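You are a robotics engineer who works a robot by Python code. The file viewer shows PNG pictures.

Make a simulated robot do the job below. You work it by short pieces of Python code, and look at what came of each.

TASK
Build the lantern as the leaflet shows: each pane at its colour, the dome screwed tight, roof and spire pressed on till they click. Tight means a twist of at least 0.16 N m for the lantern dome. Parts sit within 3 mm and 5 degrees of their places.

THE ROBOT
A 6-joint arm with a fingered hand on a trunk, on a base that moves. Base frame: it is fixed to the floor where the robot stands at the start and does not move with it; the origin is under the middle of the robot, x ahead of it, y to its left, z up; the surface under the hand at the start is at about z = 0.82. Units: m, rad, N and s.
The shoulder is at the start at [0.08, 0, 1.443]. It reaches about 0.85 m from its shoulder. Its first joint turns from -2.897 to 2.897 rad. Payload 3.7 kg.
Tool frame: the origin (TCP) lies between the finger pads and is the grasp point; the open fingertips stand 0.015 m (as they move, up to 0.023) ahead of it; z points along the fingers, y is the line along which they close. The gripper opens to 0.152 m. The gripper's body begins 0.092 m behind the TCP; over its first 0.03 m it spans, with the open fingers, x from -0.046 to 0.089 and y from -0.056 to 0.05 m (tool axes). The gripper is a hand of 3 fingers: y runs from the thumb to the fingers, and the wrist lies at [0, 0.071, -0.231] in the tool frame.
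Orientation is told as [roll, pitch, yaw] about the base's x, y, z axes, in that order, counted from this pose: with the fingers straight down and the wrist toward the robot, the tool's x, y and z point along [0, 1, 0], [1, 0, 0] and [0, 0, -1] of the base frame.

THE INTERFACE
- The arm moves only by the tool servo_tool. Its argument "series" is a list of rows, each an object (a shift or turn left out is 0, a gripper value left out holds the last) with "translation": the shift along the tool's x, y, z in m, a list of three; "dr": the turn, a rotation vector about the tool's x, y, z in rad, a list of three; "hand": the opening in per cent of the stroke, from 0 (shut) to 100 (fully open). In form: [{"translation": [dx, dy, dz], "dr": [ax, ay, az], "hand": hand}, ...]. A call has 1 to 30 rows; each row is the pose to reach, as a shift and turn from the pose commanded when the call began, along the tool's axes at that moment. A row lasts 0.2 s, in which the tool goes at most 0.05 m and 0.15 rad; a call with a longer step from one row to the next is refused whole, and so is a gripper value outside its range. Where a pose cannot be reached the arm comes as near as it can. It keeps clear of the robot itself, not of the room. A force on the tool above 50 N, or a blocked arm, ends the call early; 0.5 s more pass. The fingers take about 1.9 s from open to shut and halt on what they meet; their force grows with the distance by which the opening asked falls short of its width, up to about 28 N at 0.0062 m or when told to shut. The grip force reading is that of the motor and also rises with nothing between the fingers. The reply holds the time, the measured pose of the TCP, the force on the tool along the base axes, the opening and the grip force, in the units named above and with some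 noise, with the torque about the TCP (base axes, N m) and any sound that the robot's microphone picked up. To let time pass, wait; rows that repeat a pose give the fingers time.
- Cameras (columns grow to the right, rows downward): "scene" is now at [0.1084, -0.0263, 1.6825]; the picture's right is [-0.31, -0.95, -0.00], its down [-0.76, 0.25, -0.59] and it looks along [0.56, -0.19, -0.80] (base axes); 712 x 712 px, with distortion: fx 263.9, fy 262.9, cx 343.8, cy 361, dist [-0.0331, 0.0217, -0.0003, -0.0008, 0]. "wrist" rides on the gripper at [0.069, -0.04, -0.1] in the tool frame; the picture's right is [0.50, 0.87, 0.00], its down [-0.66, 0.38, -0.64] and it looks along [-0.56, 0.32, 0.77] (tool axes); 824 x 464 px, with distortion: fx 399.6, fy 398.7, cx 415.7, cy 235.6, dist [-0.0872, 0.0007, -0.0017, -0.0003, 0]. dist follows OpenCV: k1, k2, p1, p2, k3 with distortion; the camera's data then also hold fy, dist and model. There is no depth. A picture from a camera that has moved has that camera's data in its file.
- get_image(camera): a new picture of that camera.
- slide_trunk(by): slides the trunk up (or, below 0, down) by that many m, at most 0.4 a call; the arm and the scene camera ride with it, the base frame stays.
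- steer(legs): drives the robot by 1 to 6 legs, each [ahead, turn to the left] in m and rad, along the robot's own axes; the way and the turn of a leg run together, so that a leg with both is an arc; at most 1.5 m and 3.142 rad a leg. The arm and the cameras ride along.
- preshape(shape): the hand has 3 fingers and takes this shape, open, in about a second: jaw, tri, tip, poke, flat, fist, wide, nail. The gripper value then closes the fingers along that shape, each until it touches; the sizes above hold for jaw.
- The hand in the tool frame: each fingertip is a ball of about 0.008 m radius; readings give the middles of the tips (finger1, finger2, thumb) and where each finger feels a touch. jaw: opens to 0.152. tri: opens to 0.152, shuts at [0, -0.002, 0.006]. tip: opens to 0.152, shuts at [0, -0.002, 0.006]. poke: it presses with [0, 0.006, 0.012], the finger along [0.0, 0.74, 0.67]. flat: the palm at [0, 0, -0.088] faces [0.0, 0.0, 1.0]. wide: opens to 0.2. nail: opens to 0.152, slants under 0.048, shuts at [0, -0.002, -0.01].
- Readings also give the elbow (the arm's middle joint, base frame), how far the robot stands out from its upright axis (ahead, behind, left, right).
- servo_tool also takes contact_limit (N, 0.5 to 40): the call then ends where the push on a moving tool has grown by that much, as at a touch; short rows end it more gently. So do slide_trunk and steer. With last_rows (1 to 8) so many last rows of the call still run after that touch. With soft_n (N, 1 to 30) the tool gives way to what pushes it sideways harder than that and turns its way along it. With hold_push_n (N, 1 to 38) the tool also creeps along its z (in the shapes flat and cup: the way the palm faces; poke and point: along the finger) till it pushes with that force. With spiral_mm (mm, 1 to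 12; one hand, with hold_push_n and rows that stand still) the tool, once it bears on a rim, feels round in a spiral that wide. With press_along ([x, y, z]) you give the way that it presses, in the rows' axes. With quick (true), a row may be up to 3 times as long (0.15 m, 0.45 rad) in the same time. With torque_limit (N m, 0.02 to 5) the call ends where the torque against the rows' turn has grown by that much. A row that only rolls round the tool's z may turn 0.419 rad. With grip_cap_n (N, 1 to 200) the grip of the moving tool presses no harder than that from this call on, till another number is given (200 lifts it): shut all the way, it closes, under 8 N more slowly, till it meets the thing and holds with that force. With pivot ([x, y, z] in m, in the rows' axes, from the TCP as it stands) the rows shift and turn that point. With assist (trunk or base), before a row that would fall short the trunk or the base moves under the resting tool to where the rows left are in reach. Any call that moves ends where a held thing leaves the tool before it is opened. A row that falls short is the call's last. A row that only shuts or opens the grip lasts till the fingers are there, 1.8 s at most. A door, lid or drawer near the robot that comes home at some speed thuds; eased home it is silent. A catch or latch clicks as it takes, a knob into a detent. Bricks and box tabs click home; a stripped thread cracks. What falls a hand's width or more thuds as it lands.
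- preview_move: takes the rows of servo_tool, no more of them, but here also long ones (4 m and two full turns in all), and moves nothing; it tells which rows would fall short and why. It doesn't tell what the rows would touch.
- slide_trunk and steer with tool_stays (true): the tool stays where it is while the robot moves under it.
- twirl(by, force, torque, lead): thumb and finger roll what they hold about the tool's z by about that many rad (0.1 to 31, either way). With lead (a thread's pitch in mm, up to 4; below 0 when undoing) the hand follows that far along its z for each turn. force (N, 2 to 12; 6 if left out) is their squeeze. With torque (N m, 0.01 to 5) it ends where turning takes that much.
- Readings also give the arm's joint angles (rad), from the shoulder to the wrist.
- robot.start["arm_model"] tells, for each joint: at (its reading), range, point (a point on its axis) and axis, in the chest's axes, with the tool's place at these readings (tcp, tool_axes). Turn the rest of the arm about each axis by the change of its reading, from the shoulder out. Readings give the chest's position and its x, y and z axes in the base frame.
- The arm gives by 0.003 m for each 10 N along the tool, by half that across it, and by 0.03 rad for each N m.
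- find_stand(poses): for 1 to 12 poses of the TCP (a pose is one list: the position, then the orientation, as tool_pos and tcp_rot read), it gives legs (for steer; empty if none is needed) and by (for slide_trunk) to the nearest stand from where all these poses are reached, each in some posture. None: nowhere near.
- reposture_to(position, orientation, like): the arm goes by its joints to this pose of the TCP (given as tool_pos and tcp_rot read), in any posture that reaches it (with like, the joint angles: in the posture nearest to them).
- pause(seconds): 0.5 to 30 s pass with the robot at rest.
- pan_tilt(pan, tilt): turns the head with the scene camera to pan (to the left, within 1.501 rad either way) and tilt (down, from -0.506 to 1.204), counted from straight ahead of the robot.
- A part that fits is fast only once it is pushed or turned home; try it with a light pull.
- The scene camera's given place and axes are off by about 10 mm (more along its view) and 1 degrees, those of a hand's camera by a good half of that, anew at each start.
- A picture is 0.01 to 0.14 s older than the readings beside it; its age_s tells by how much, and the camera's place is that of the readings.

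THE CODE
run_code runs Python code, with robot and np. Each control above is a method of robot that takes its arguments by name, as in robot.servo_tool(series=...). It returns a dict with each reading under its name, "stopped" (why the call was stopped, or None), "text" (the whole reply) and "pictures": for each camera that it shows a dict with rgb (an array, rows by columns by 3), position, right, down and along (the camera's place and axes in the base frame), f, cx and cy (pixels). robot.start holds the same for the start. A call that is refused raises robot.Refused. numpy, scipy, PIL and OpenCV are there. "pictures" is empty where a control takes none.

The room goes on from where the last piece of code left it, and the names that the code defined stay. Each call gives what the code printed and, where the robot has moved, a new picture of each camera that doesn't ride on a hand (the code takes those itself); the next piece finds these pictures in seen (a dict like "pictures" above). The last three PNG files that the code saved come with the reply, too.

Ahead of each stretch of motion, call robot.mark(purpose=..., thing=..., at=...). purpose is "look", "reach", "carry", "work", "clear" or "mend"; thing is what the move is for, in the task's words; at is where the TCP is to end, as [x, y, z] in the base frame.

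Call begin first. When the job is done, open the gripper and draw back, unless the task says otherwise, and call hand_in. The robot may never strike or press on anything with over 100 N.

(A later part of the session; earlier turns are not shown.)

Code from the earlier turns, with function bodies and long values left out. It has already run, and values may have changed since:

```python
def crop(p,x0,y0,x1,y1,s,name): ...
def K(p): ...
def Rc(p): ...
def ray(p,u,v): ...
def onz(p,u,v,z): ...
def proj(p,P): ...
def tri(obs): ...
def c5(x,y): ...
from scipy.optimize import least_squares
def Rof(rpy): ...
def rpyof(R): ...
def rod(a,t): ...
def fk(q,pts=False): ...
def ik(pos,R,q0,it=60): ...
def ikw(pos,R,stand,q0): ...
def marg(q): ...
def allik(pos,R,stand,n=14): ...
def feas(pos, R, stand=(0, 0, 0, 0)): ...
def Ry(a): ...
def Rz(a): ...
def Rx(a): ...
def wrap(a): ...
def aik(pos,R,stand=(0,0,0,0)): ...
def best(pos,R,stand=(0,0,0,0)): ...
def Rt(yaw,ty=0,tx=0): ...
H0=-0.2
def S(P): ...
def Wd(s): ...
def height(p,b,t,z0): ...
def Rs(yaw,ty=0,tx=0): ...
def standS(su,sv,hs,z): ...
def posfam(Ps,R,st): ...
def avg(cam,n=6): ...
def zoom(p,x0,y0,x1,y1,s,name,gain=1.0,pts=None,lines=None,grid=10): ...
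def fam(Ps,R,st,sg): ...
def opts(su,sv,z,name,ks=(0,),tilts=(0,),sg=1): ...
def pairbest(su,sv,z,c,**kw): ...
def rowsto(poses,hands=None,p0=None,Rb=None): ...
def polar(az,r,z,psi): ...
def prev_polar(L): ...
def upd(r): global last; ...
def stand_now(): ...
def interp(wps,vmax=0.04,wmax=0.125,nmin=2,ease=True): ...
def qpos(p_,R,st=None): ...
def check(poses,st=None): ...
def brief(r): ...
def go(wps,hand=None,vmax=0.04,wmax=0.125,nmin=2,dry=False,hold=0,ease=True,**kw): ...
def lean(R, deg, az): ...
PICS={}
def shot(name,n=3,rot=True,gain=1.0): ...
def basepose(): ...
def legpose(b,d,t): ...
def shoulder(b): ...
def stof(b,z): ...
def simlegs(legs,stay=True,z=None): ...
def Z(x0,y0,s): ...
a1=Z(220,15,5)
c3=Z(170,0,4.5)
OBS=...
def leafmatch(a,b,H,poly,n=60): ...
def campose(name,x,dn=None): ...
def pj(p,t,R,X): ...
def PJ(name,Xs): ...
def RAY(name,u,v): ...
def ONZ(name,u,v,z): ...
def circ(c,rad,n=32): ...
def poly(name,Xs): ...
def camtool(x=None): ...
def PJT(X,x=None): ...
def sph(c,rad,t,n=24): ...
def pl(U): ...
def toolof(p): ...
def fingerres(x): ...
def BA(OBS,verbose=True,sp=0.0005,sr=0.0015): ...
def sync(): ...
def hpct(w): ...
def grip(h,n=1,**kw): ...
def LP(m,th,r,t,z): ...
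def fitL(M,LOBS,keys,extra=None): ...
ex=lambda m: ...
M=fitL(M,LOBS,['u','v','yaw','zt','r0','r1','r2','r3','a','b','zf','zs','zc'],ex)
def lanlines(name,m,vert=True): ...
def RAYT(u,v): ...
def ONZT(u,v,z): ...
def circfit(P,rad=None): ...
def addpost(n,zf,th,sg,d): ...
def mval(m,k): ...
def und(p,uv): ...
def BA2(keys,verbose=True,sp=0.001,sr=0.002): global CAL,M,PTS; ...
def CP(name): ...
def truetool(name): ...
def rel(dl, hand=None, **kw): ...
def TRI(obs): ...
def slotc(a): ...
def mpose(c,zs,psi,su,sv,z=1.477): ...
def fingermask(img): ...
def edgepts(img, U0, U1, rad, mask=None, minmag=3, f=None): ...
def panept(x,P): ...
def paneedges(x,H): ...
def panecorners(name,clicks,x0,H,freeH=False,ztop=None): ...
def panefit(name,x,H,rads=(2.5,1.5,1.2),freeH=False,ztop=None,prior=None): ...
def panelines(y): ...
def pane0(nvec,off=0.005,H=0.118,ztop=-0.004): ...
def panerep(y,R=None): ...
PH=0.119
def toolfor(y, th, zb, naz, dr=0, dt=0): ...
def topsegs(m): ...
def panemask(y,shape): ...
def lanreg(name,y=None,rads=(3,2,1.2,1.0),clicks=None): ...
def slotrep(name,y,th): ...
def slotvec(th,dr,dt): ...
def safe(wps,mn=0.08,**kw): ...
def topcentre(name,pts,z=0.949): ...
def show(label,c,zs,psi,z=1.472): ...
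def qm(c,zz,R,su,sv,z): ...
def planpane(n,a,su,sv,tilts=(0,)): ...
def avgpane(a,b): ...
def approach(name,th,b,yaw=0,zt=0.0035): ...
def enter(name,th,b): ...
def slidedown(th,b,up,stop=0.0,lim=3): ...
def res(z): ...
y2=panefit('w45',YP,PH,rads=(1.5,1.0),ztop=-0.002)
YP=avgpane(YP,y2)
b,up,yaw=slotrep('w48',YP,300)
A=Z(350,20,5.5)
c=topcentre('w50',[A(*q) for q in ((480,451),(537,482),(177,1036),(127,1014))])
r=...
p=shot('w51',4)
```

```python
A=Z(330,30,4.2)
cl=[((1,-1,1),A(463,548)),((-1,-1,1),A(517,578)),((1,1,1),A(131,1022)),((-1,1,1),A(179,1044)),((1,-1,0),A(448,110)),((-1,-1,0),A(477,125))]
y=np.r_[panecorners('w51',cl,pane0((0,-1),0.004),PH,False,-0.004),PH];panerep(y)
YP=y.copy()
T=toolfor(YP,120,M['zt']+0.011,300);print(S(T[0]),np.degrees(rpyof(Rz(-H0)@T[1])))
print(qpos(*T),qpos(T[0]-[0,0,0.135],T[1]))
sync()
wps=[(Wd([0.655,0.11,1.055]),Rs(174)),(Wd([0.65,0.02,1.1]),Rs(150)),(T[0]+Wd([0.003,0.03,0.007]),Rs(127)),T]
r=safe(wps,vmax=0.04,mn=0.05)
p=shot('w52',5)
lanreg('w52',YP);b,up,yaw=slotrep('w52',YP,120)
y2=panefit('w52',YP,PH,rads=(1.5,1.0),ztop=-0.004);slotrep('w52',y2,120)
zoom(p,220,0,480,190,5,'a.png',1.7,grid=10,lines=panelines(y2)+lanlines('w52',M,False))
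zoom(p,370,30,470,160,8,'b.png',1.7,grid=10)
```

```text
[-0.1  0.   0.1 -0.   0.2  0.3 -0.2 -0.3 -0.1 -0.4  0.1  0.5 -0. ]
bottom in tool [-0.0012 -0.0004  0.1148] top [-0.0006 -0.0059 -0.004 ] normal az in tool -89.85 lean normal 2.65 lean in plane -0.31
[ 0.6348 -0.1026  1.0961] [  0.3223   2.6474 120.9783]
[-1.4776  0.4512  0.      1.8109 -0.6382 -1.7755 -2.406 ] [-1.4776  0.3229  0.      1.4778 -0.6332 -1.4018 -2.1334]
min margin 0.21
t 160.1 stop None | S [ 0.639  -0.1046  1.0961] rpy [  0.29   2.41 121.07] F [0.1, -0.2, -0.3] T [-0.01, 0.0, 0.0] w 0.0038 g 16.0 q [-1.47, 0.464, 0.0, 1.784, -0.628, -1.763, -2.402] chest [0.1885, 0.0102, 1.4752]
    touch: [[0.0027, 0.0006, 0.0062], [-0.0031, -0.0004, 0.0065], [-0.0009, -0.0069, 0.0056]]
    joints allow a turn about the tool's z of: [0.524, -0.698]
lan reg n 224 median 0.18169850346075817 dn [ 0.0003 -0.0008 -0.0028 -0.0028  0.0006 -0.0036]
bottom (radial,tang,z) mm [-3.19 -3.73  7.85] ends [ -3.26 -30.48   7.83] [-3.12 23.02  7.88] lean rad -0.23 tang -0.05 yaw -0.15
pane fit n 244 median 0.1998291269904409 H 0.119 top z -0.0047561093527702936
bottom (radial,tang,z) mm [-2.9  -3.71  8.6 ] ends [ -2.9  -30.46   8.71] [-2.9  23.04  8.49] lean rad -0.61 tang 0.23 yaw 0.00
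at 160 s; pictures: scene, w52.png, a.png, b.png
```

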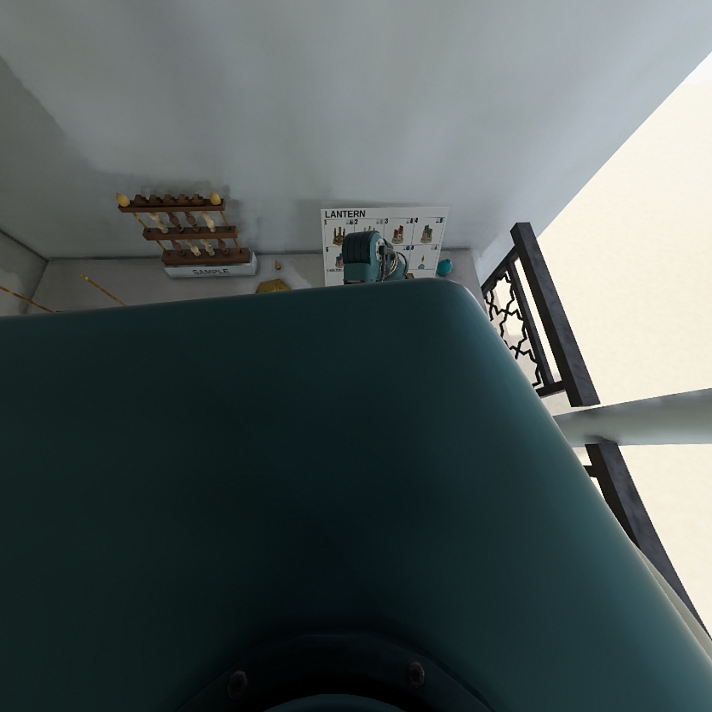

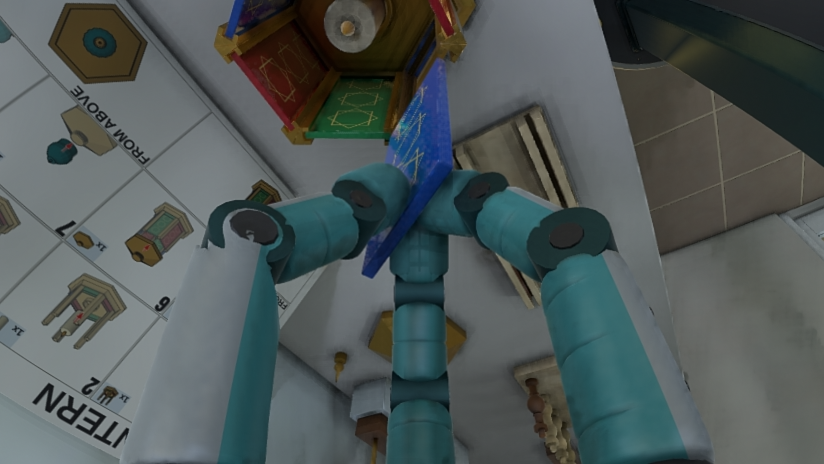

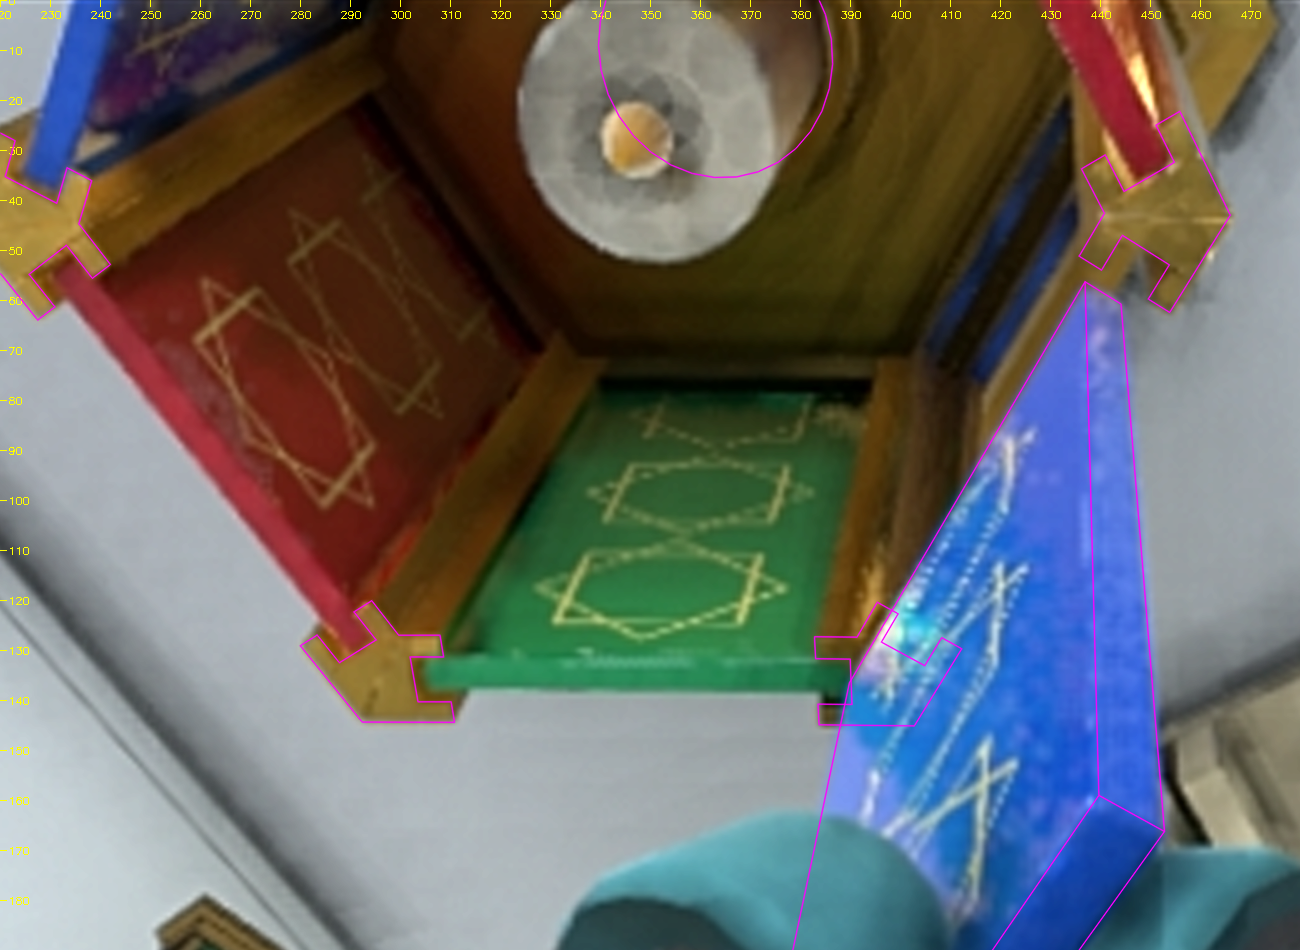

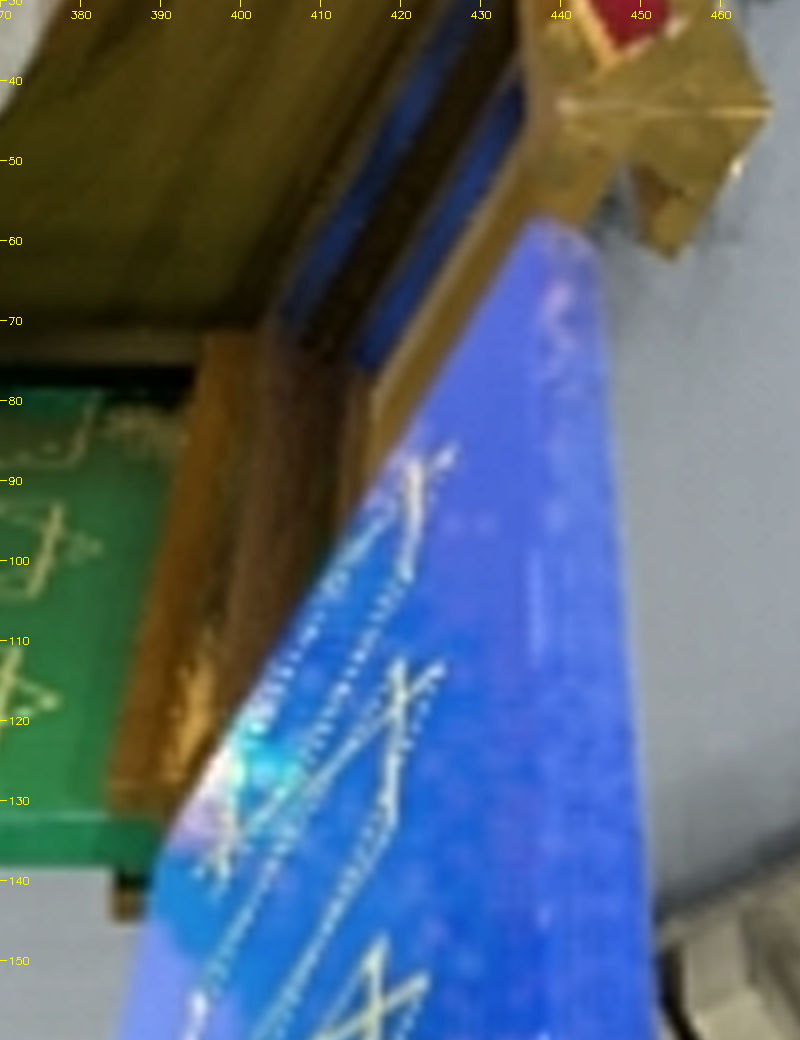

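```python
YP=avgpane(YP,y2); b,up,yaw=slotrep('w52',YP,120)
b,up,yaw=approach('w53',120,b,0,zt=0.004)
zoom(PICS['w53'],220,0,480,190,5,'b.png',1.7,grid=10,lines=panelines(YP)+lanlines('w53',M,False))
if abs(b[0])<0.001 and abs(b[1])<0.0012:
    b,up,yaw=enter('w54',120,b)
```

```text
bottom (radial,tang,z) mm [-3.04 -3.72  8.23] ends [ -3.08 -30.47   8.27] [-3.01 23.03  8.18] lean rad -0.42 tang 0.09 yaw -0.08
t 160.8 stop None | S [ 0.6348 -0.1039  1.0921] rpy [  0.52   2.58 121.07] F [-0.6, 0.7, -0.6] T [-0.04, -0.01, -0.03] w 0.0038 g 16.1 q [-1.475, 0.443, 0.0, 1.801, -0.635, -1.761, -2.402] chest [0.1883, 0.0103, 1.4752]
    touch: [[0.0035, -0.0005, 0.0058], [-0.0029, 0.0001, 0.0059], [-0.0005, -0.0067, 0.0057]]
    joints allow a turn about the tool's z of: [0.524, -0.698]
lan reg n 262 median 0.1717289920878079 dn [-0.0001  0.     -0.0024  0.0002  0.0001 -0.0013]
bottom (radial,tang,z) mm [-0.06  1.32  4.56] ends [  0.   -25.43   4.55] [-0.13 28.07  4.58] lean rad -0.30 tang -0.03 yaw 0.14
at 161 s; pictures: scene, w53.png, b.png
```

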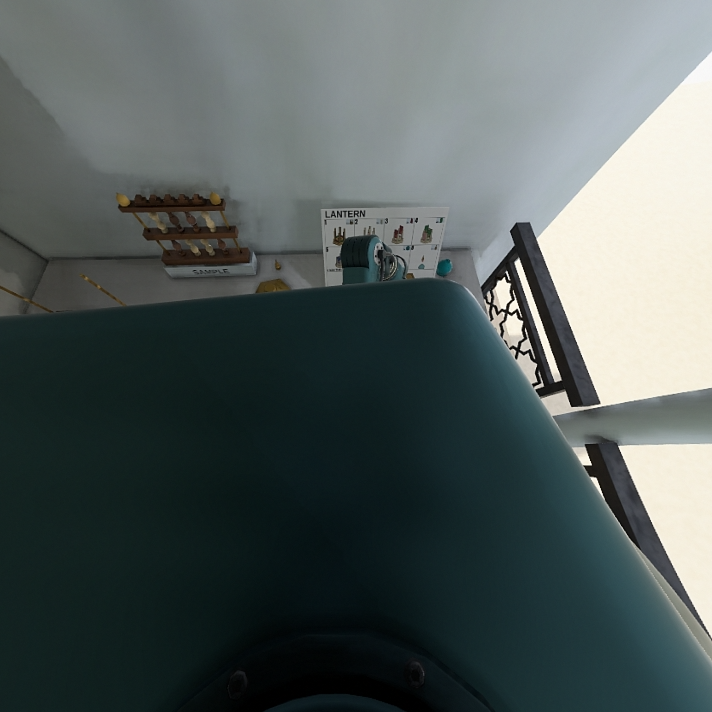

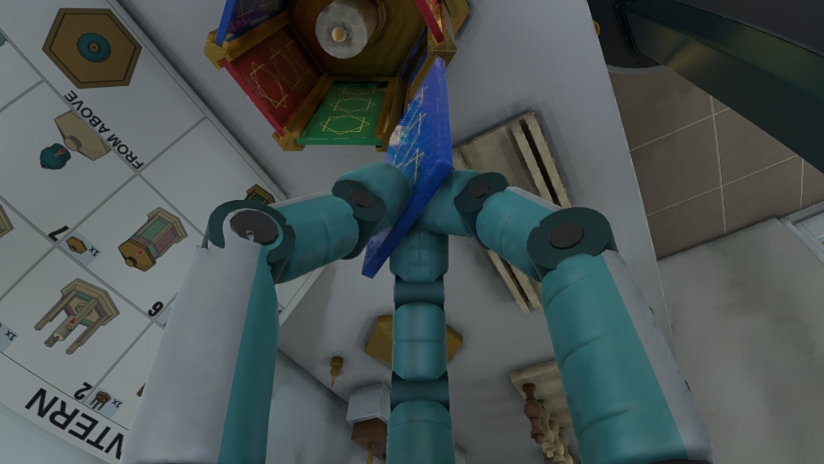

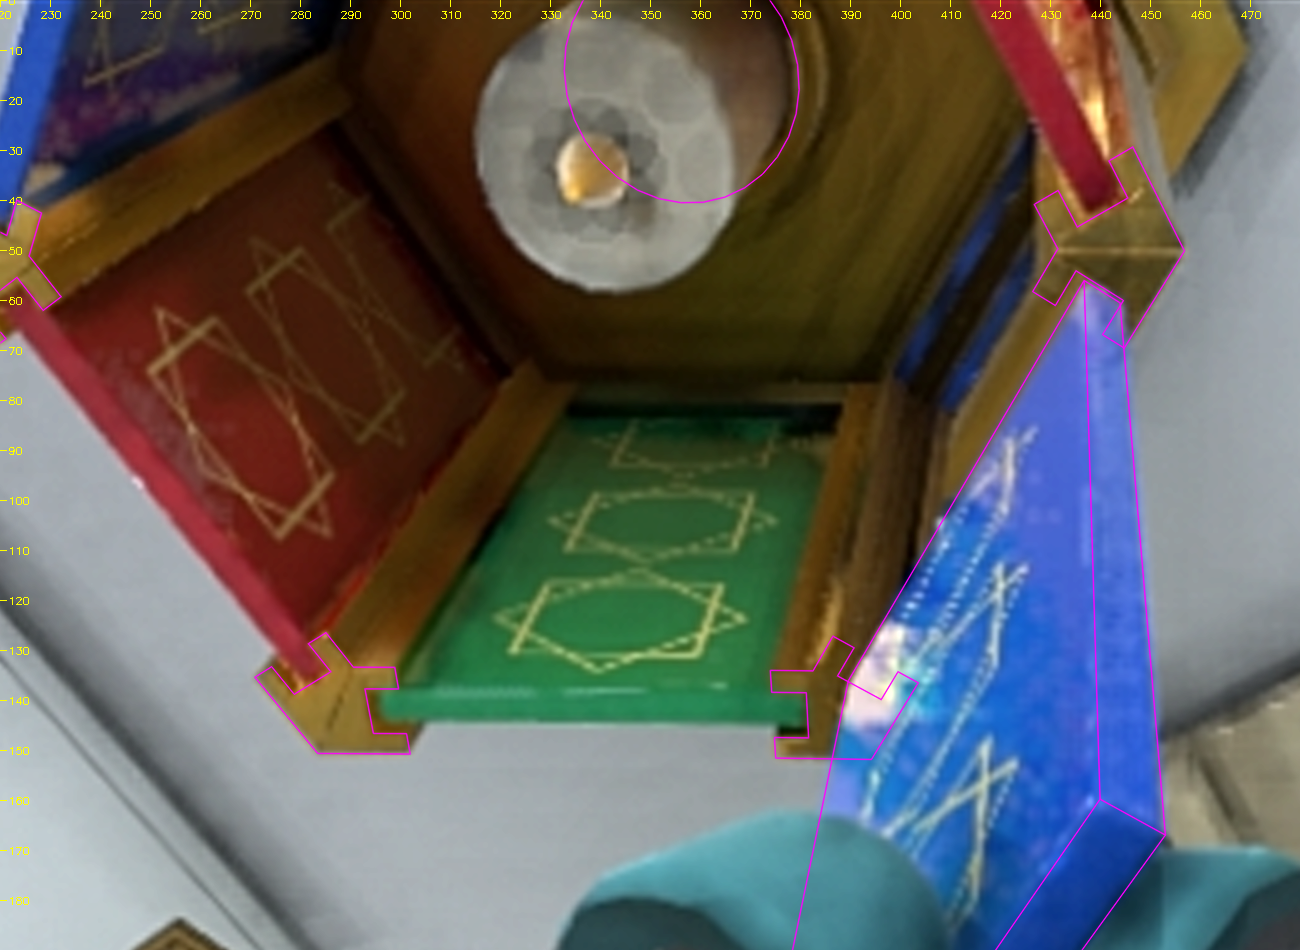

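```python
b,up,yaw=enter('w54',120,b*[1,0.85,1])
```

```text
t 162.2 stop None | S [ 0.6364 -0.1037  1.077 ] rpy [  0.63   2.58 121.07] F [-0.1, 0.1, 0.5] T [0.04, -0.02, 0.01] w 0.0033 g 16.5 q [-1.478, 0.426, 0.0, 1.77, -0.632, -1.724, -2.37] chest [0.1884, 0.0101, 1.4752]
    touch: [[0.0033, -0.0005, 0.0058], -, [-0.0003, -0.0075, 0.0058]]
    joints allow a turn about the tool's z of: [0.524, -0.698]
lan reg n 259 median 0.1746695529688052 dn [ 0.0004 -0.0005 -0.0018  0.      0.0001 -0.001 ]
bottom (radial,tang,z) mm [ 0.29  0.12 -9.96] ends [  0.36 -26.63 -10.  ] [ 0.22 26.87 -9.92] lean rad -0.27 tang -0.07 yaw 0.15
at 162 s; pictures: scene, w54.png, a.png
```

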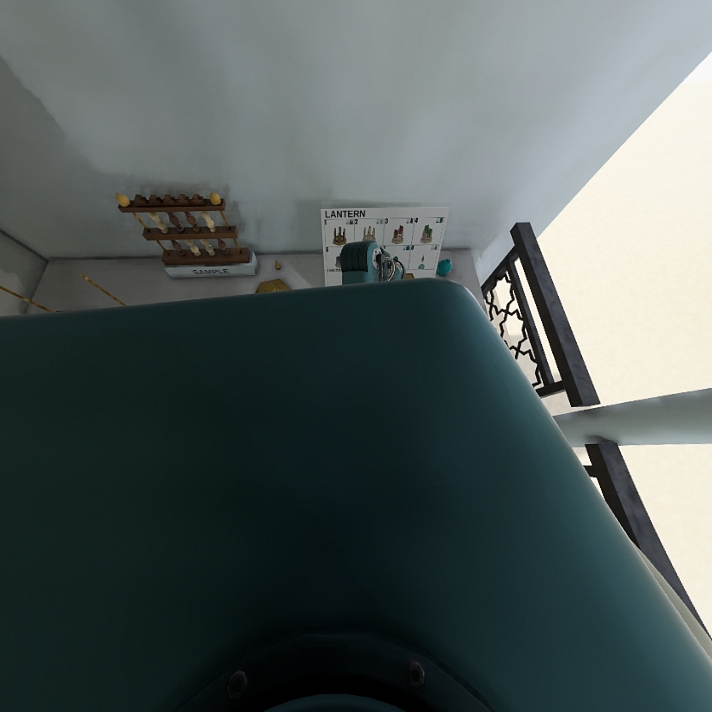

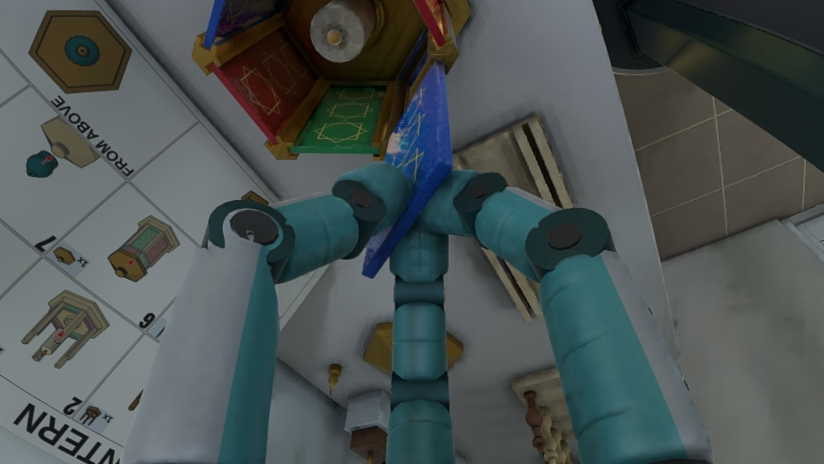

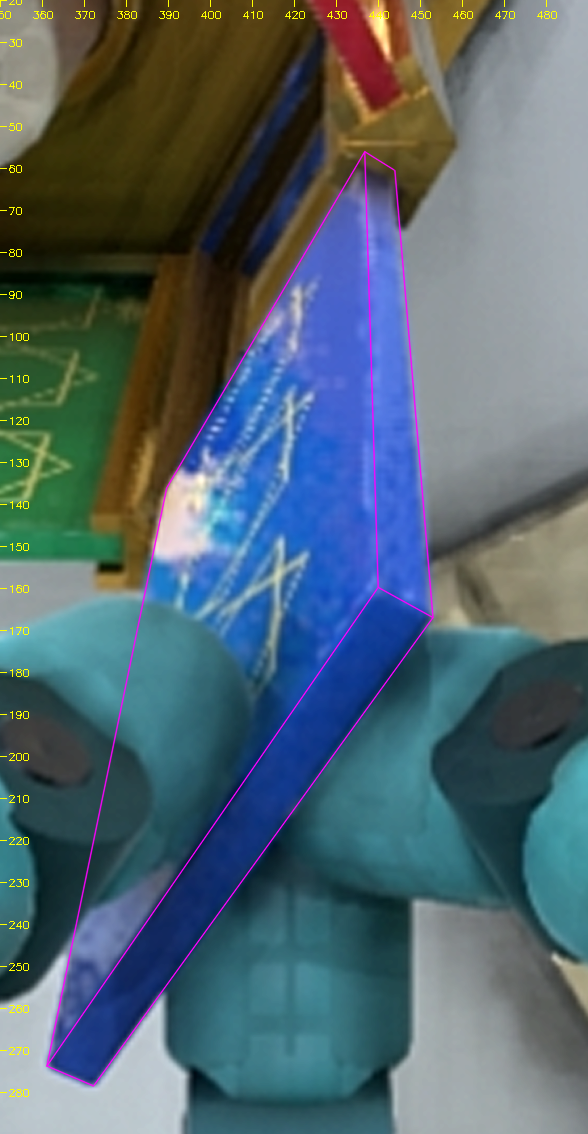

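```python
r=slidedown(120,b,up)
p=shot('w55',4); lanreg('w55',YP); b,up,yaw=slotrep('w55',YP,120)
assert b[2]<-0.116
robot.mark(purpose='clear',thing='blue pane',at=Wd([0.636,-0.104,1.02]).tolist())
r=grip(hpct(0.021))
assert 'touch' not in r['text']
r=rel([(0,0,0.008),(0,0,0.03),(0,0,0.05)])
p=shot('w56',3)
zoom(PICS['w51'],0,0,200,200,5,'a.png',1.8,grid=20)
zoom(PICS['w12'],240,300,390,410,7,'b.png',1.8,grid=10)
```

```text
corr [-0.0002  0.0002] depth 0.11043993868678496 [-1.4793  0.3252  0.      1.4899 -0.632  -1.4162 -2.1449]
t 168.1 stop stopped in row 10: the force on the tool changed by as much as was asked; the commanded pose now lies on the row's line, as far along as the tool got | S [ 0.6353 -0.102   0.9658] rpy [  0.52   2.58 121.07] F [0.4, 0.7, 1.1] T [0.02, 0.06, 0.01] w 0.0033 g 15.7 q [-1.478, 0.328, 0.0, 1.484, -0.632, -1.414, -2.143] chest [0.1881, 0.0102, 1.4751]
    touch: [[0.0032, 0.0, 0.006], -, [0.0006, -0.0068, 0.0061]]
    joints allow a turn about the tool's z of: [1.222, -0.698]
    stopped in row 10: the force on the tool changed by as much as was asked; the commanded pose now lies on the row's line, as far along as the tool got
lan reg n 152 median 0.25774338392973006 dn [ 0.0004 -0.0009  0.0006 -0.0012 -0.001   0.0001]
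bottom (radial,tang,z) mm [   0.7     0.47 -119.6 ] ends [   0.78  -26.28 -119.56] [   0.61   27.22 -119.63] lean rad -0.17 tang 0.07 yaw 0.18
t 169.4 stop None | S [ 0.6354 -0.1021  0.9655] rpy [  0.52   2.58 121.07] F [-0.2, 0.6, 0.1] T [0.0, 0.0, -0.02] w 0.0214 g 0.1 q [-1.478, 0.328, 0.0, 1.484, -0.632, -1.412, -2.143] chest [0.1883, 0.0102, 1.4752]
    mean force: [-0.08, 0.46, 0.58]
    joints allow a turn about the tool's z of: [1.222, -0.698]
[[0.0172, 0.0101, 0.0056], [-0.0164, 0.0091, 0.0063], [-0.0001, -0.0191, 0.0059]]
t 170.4 stop None | S [ 0.6352 -0.1035  1.0154] rpy [  0.4    2.58 121.07] F [-0.8, -0.9, -0.4] T [-0.05, 0.03, -0.02] w 0.0213 g 0.1 q [-1.478, 0.358, 0.0, 1.63, -0.623, -1.553, -2.244] chest [0.1884, 0.0102, 1.4752]
    joints allow a turn about the tool's z of: [0.873, -0.698]
at 170 s; pictures: scene, w56.png, a.png, b.png
```

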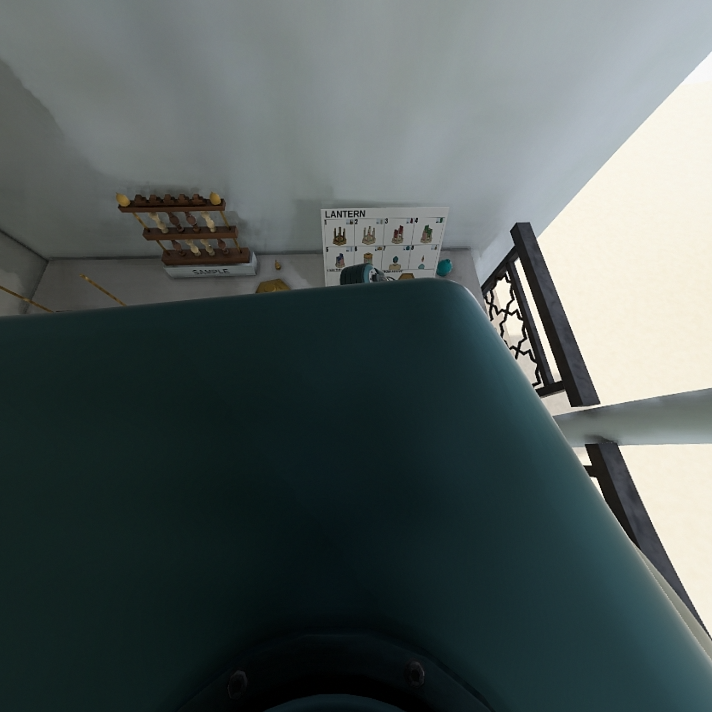

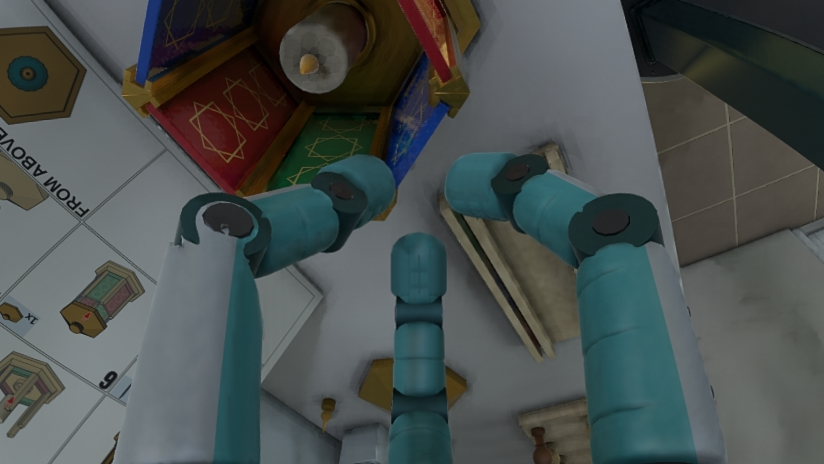

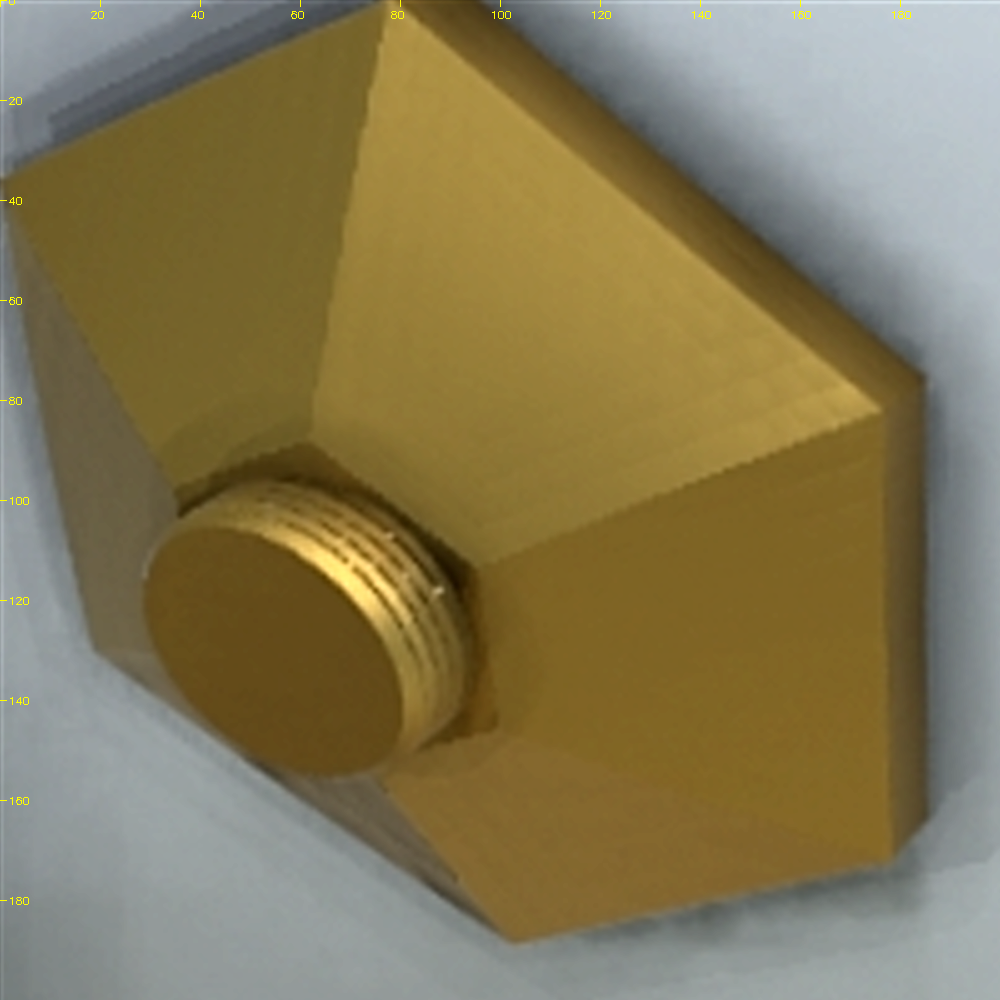

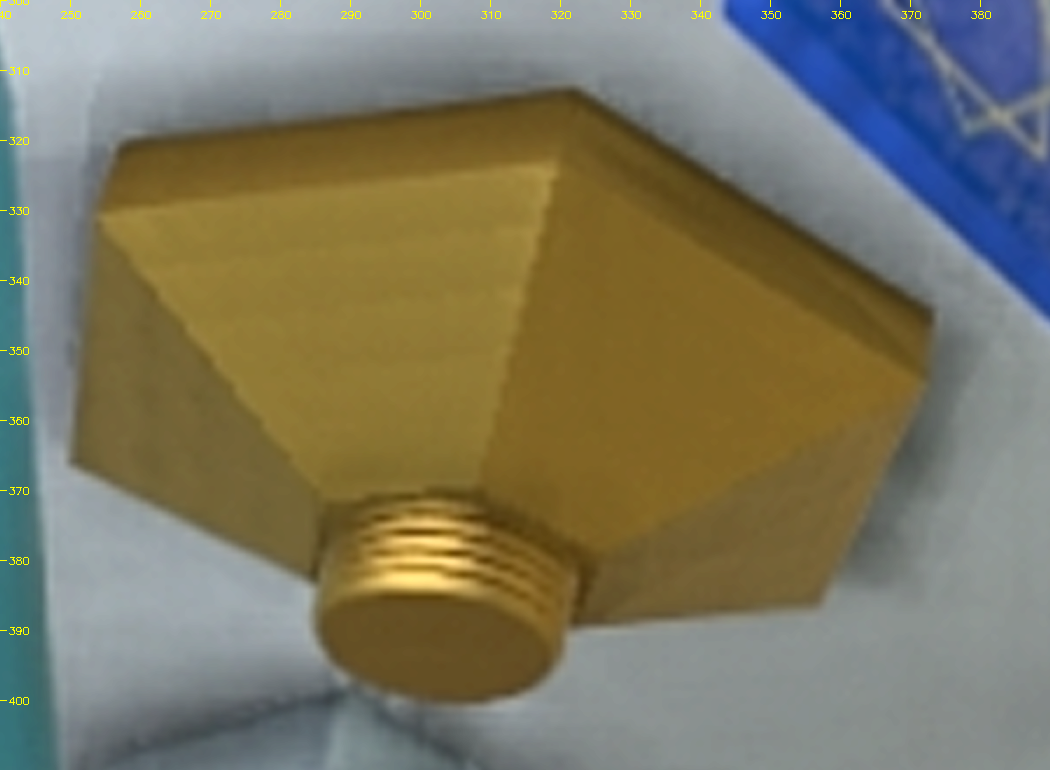

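```python
A=Z(0,0,5);B=Z(240,300,7)
for q in ((884,411),(893,858),(513,943),(92,650)): print('w51',ONZ('w51',*A(*q),0.835))
for q in ((96,215),(557,161),(926,378),(822,604),(68,463)): print('w12',ONZ('w12',*B(*q),0.835))
RF=dict(u=0.845,v=0.263,yaw=12.,R=0.075,z0=0.822,z1=0.835,R2=0.026,z2=0.865,rn=0.02,z3=0.882)
ROBS=[('w51',A(*q),'R','z1') for q in ((884,411),(893,858),(513,943),(92,650))]+[('w51',A(*q),'R','z0') for q in ((925,375),(930,818))]+[('w51',A(*q),'R2','z2') for q in ((308,441),(481,567),(499,726),(174,490))]
ROBS+=[('w12',B(*q),'R','z1') for q in ((96,215),(557,161),(926,378),(822,604),(68,463))]+[('w12',B(*q),'R','z0') for q in ((122,142),(574,87),(936,318))]+[('w12',B(*q),'R2','z2') for q in ((329,503),(479,487),(597,557))]
RCIR=[('w51',A(*q)) for q in ((143,600),(225,527),(405,705),(325,776),(335,585),(200,715))]+[('w12',B(*q)) for q in ((315,625),(566,650),(430,588),(455,704))]
def hexc(m,Rk,zk): a=np.radians(m['yaw']+30+60*np.arange(6));return np.c_[m['u']+m[Rk]*np.cos(a),m['v']+m[Rk]*np.sin(a),np.full(6,m[zk])]
def fitroof(RF,ROBS,RCIR,keys):
    def res(x):
        m=dict(RF);m.update(zip(keys,x));o=[]
        for n,uv,Rk,zk in ROBS:
            U=PJ(n,hexc(m,Rk,zk))-uv;o+=list(U[np.argmin((U**2).sum(1))])
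        for n,uv in RCIR:
            P=ONZ(n,*uv,m['z3']);o.append((np.hypot(P[0]-m['u'],P[1]-m['v'])-m['rn'])*1200)
        return np.array(o)
    s=least_squares(res,[RF[k] for k in keys],loss='soft_l1',x_scale=[1 if k=='yaw' else 0.003 for k in keys]);m=dict(RF);m.update(zip(keys,s.x));print({k:round(float(v),4) for k,v in m.items()});print(s.fun.round(1));return m
RF=fitroof(RF,ROBS,RCIR,list(RF))
zoom(PICS['w22'],135,250,195,315,12,'a.png',1.8,grid=10)
zoom(PICS['w11'],255,340,315,405,12,'b.png',1.8,grid=10)
zoom(PICS['w6'],0,220,140,365,7,'c.png',1.8,grid=10)
```

```text
w51 [0.7924 0.2127 0.835 ]
w51 [0.7771 0.2867 0.835 ]
w51 [0.8344 0.3381 0.835 ]
w51 [0.9069 0.3146 0.835 ]
w12 [0.8697 0.1886 0.835 ]
w12 [0.7972 0.2121 0.835 ]
w12 [0.7806 0.2861 0.835 ]
w12 [0.8376 0.3374 0.835 ]
w12 [0.9266 0.2383 0.835 ]
{'u': 0.8471, 'v': 0.259, 'yaw': 11.8652, 'R': 0.0753, 'z0': 0.8269, 'z1': 0.8398, 'R2': 0.0246, 'z2': 0.8654, 'rn': 0.0183, 'z3': 0.879}
[-0.2 -1.7  0.2  0.1  0.3 -0.  -0.1 -0.6  0.1 -0.7 -0.1 -0.2 -0.3 -1.
 -1.5 -0.8 -0.4 -0.7  0.  -1.2  1.2  0.1  1.9  0.2  1.7  0.8  1.4  0.7
  1.9  0.8  1.   0.8  1.7  0.9  1.2 -0.3  1.2  0.4  1.1  0.7  2.   0.
 -0.4 -1.4 -0.   0.5 -1.9  0.7  2.3  0.4  0.4 -0.8]
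at 170 s; pictures: a.png, b.png, c.png
```

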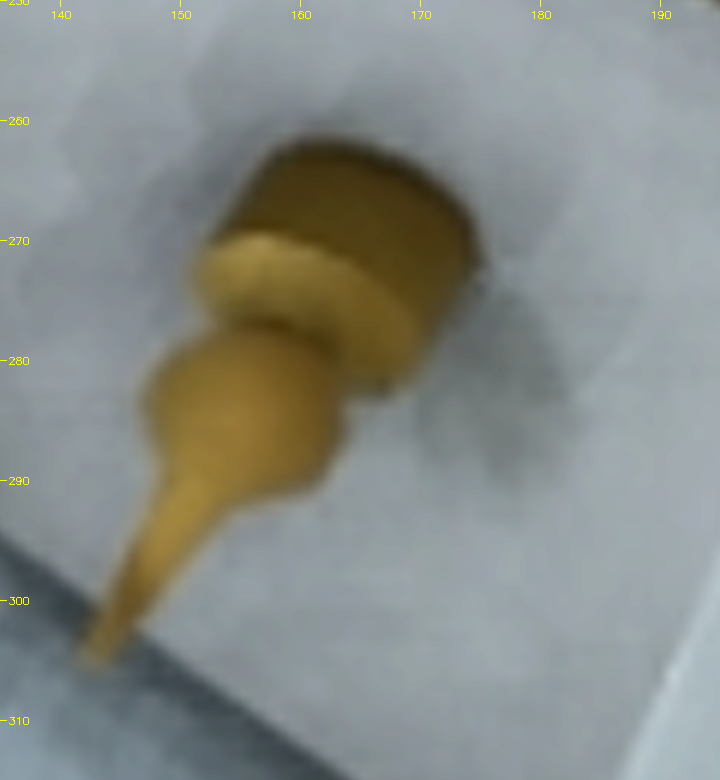

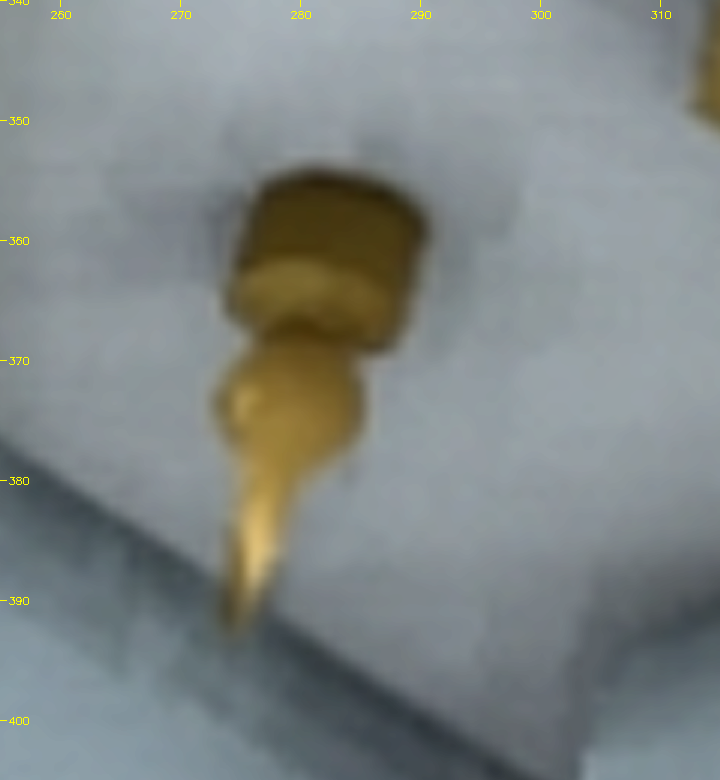

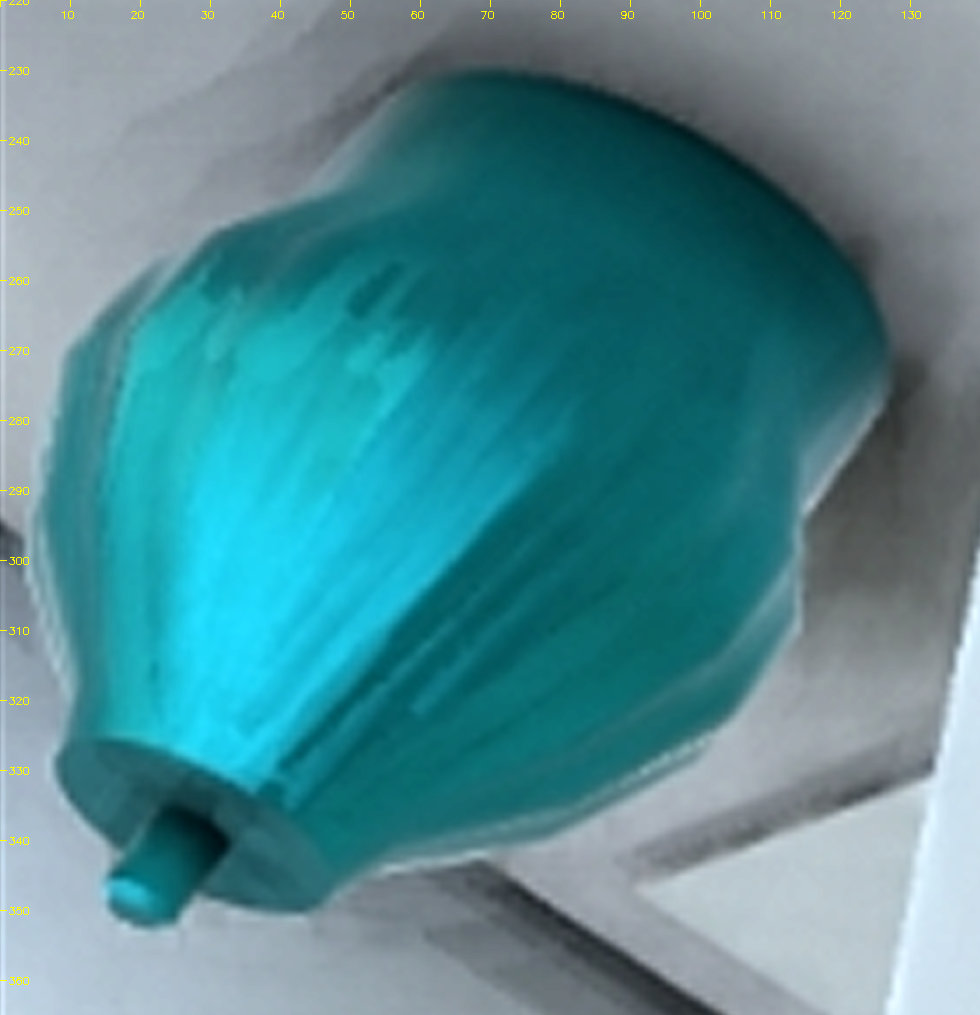

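```python
for n,uv in (('w23',(531,2)),('w23',(598,200)),('w25',(584,2)),('w25',(660,300)),('w43',(613,2)),('w43',(392,290))): print(n,ONZ(n,*uv,0.822))
zoom(PICS['w23'],520,0,824,320,3.2,'a.png',2.6,grid=20)
zoom(PICS['w43'],490,0,824,464,2.4,'b.png',2.6,grid=20)
print(TRI([('w22',(135+93/12,250+665/12)),('w11',(255+232/12,340+632/12)),('w1',OBS['spiretip']['w1'])]))
print(TRI([('w6',(140/7,220+895/7)),('w3',c3(78,790)),('w1',a1(141,1046))]))
```

```text
w23 [ 0.4992 -0.1305  0.822 ]
w23 [0.4964 0.1107 0.822 ]
w25 [ 0.4996 -0.149   0.822 ]
w25 [0.4928 0.1597 0.822 ]
w43 [0.4977 0.0229 0.822 ]
w43 [0.4917 0.3159 0.822 ]
(array([0.9894, 0.2528, 0.8699]), [[0.7, -0.2], [-0.5, -0.5], [0.2, 0.4]])
(array([ 0.9579, -0.423 ,  0.891 ]), [[-0.1, -0.1], [0.5, 0.2], [-0.4, 0.1]])
at 170 s; pictures: a.png, b.png
```

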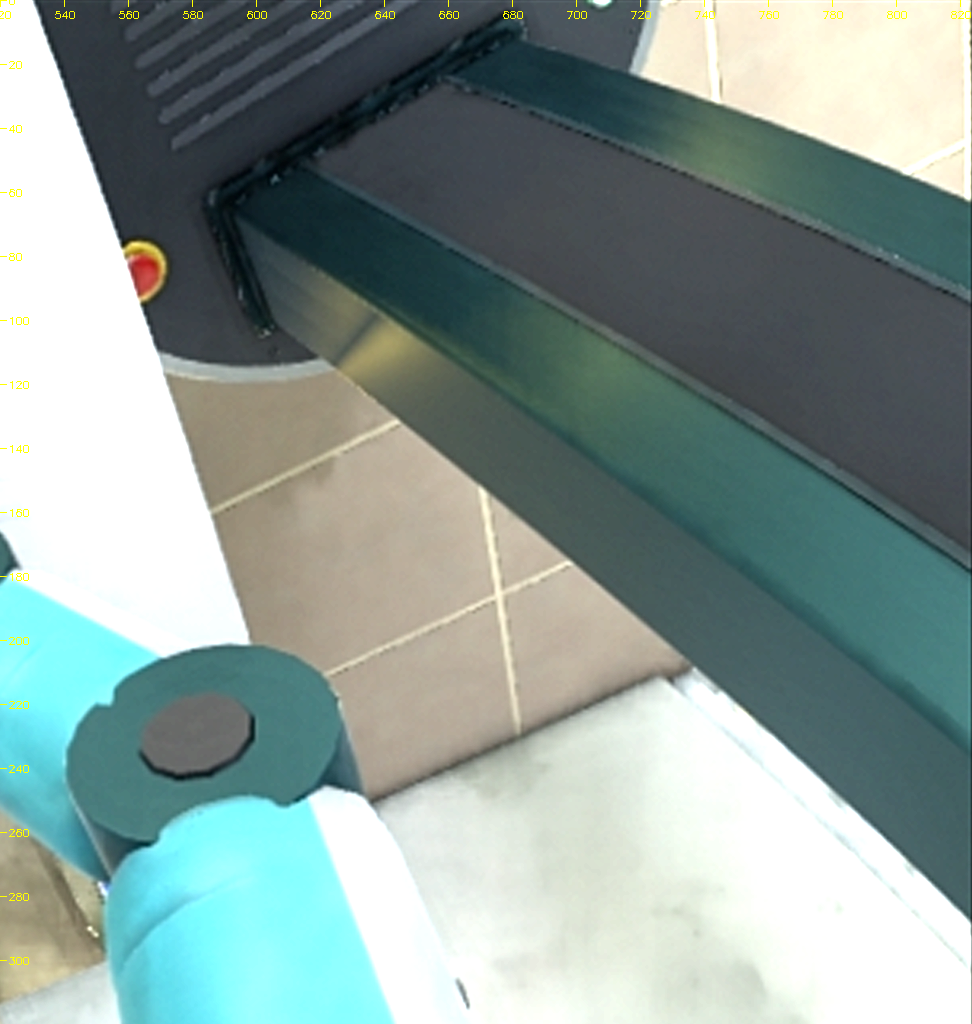

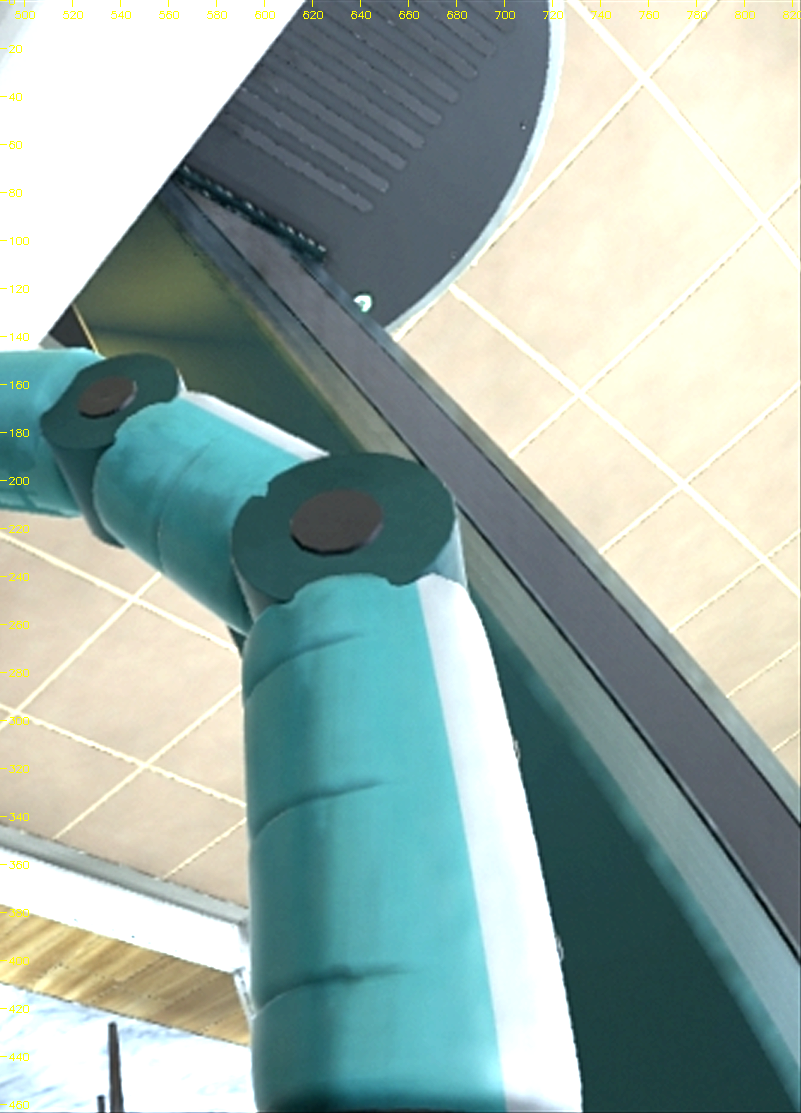

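```python
b23=np.array([0.1736,0.1367,-1.4758]); b43=basepose()
def rayR(n,uv,b):
    o,d=RAY(n,*uv);R=Rz(-b[2]);return R@(o-[b[0],b[1],0]),R@d
A=Z(520,0,3.2);B=Z(490,0,2.4)
def tri2(L):
    A_=np.zeros((3,3));bb=np.zeros(3)
    for o,d in L: Mx=np.eye(3)-np.outer(d,d);A_+=Mx;bb+=Mx@o
    return np.linalg.solve(A_,bb)
X=tri2([rayR('w23',A(524,22),b23),rayR('w43',B(326,250),b43)]);print('front right foot',X)
print('led',tri2([rayR('w23',A(600,0),b23),rayR('w43',B(362,302),b43)]))
for q in ((208,192),(264,338),(524,22),(145,272),(260,380),(655,30)):
    o,d=rayR('w23',A(*q),b23);print(q,o+d*(X[2]-o[2])/d[2])
```

```text
front right foot [-0.054  -0.1097  0.2753]
led [-0.0753 -0.1747  0.2702]
(208, 192) [-0.0404  0.1317  0.2753]
(264, 338) [-0.1719  0.1329  0.2753]
(524, 22) [-0.0556 -0.1127  0.2753]
(145, 272) [-0.069   0.1941  0.2753]
(260, 380) [-0.2039  0.1471  0.2753]
(655, 30) [-0.1147 -0.2046  0.2753]
at 170 s; pictures: none, as the robot has not moved
```

```python
zoom(PICS['w22'],0,130,420,464,3,'a.png',1.7,grid=20)
zoom(PICS['w5'],0,190,330,400,3.6,'b.png',1.7,grid=20)
zoom(PICS['w35'],440,250,824,464,3.2,'c.png',1.7,grid=20)
```

```text
at 170 s; pictures: a.png, b.png, c.png
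```

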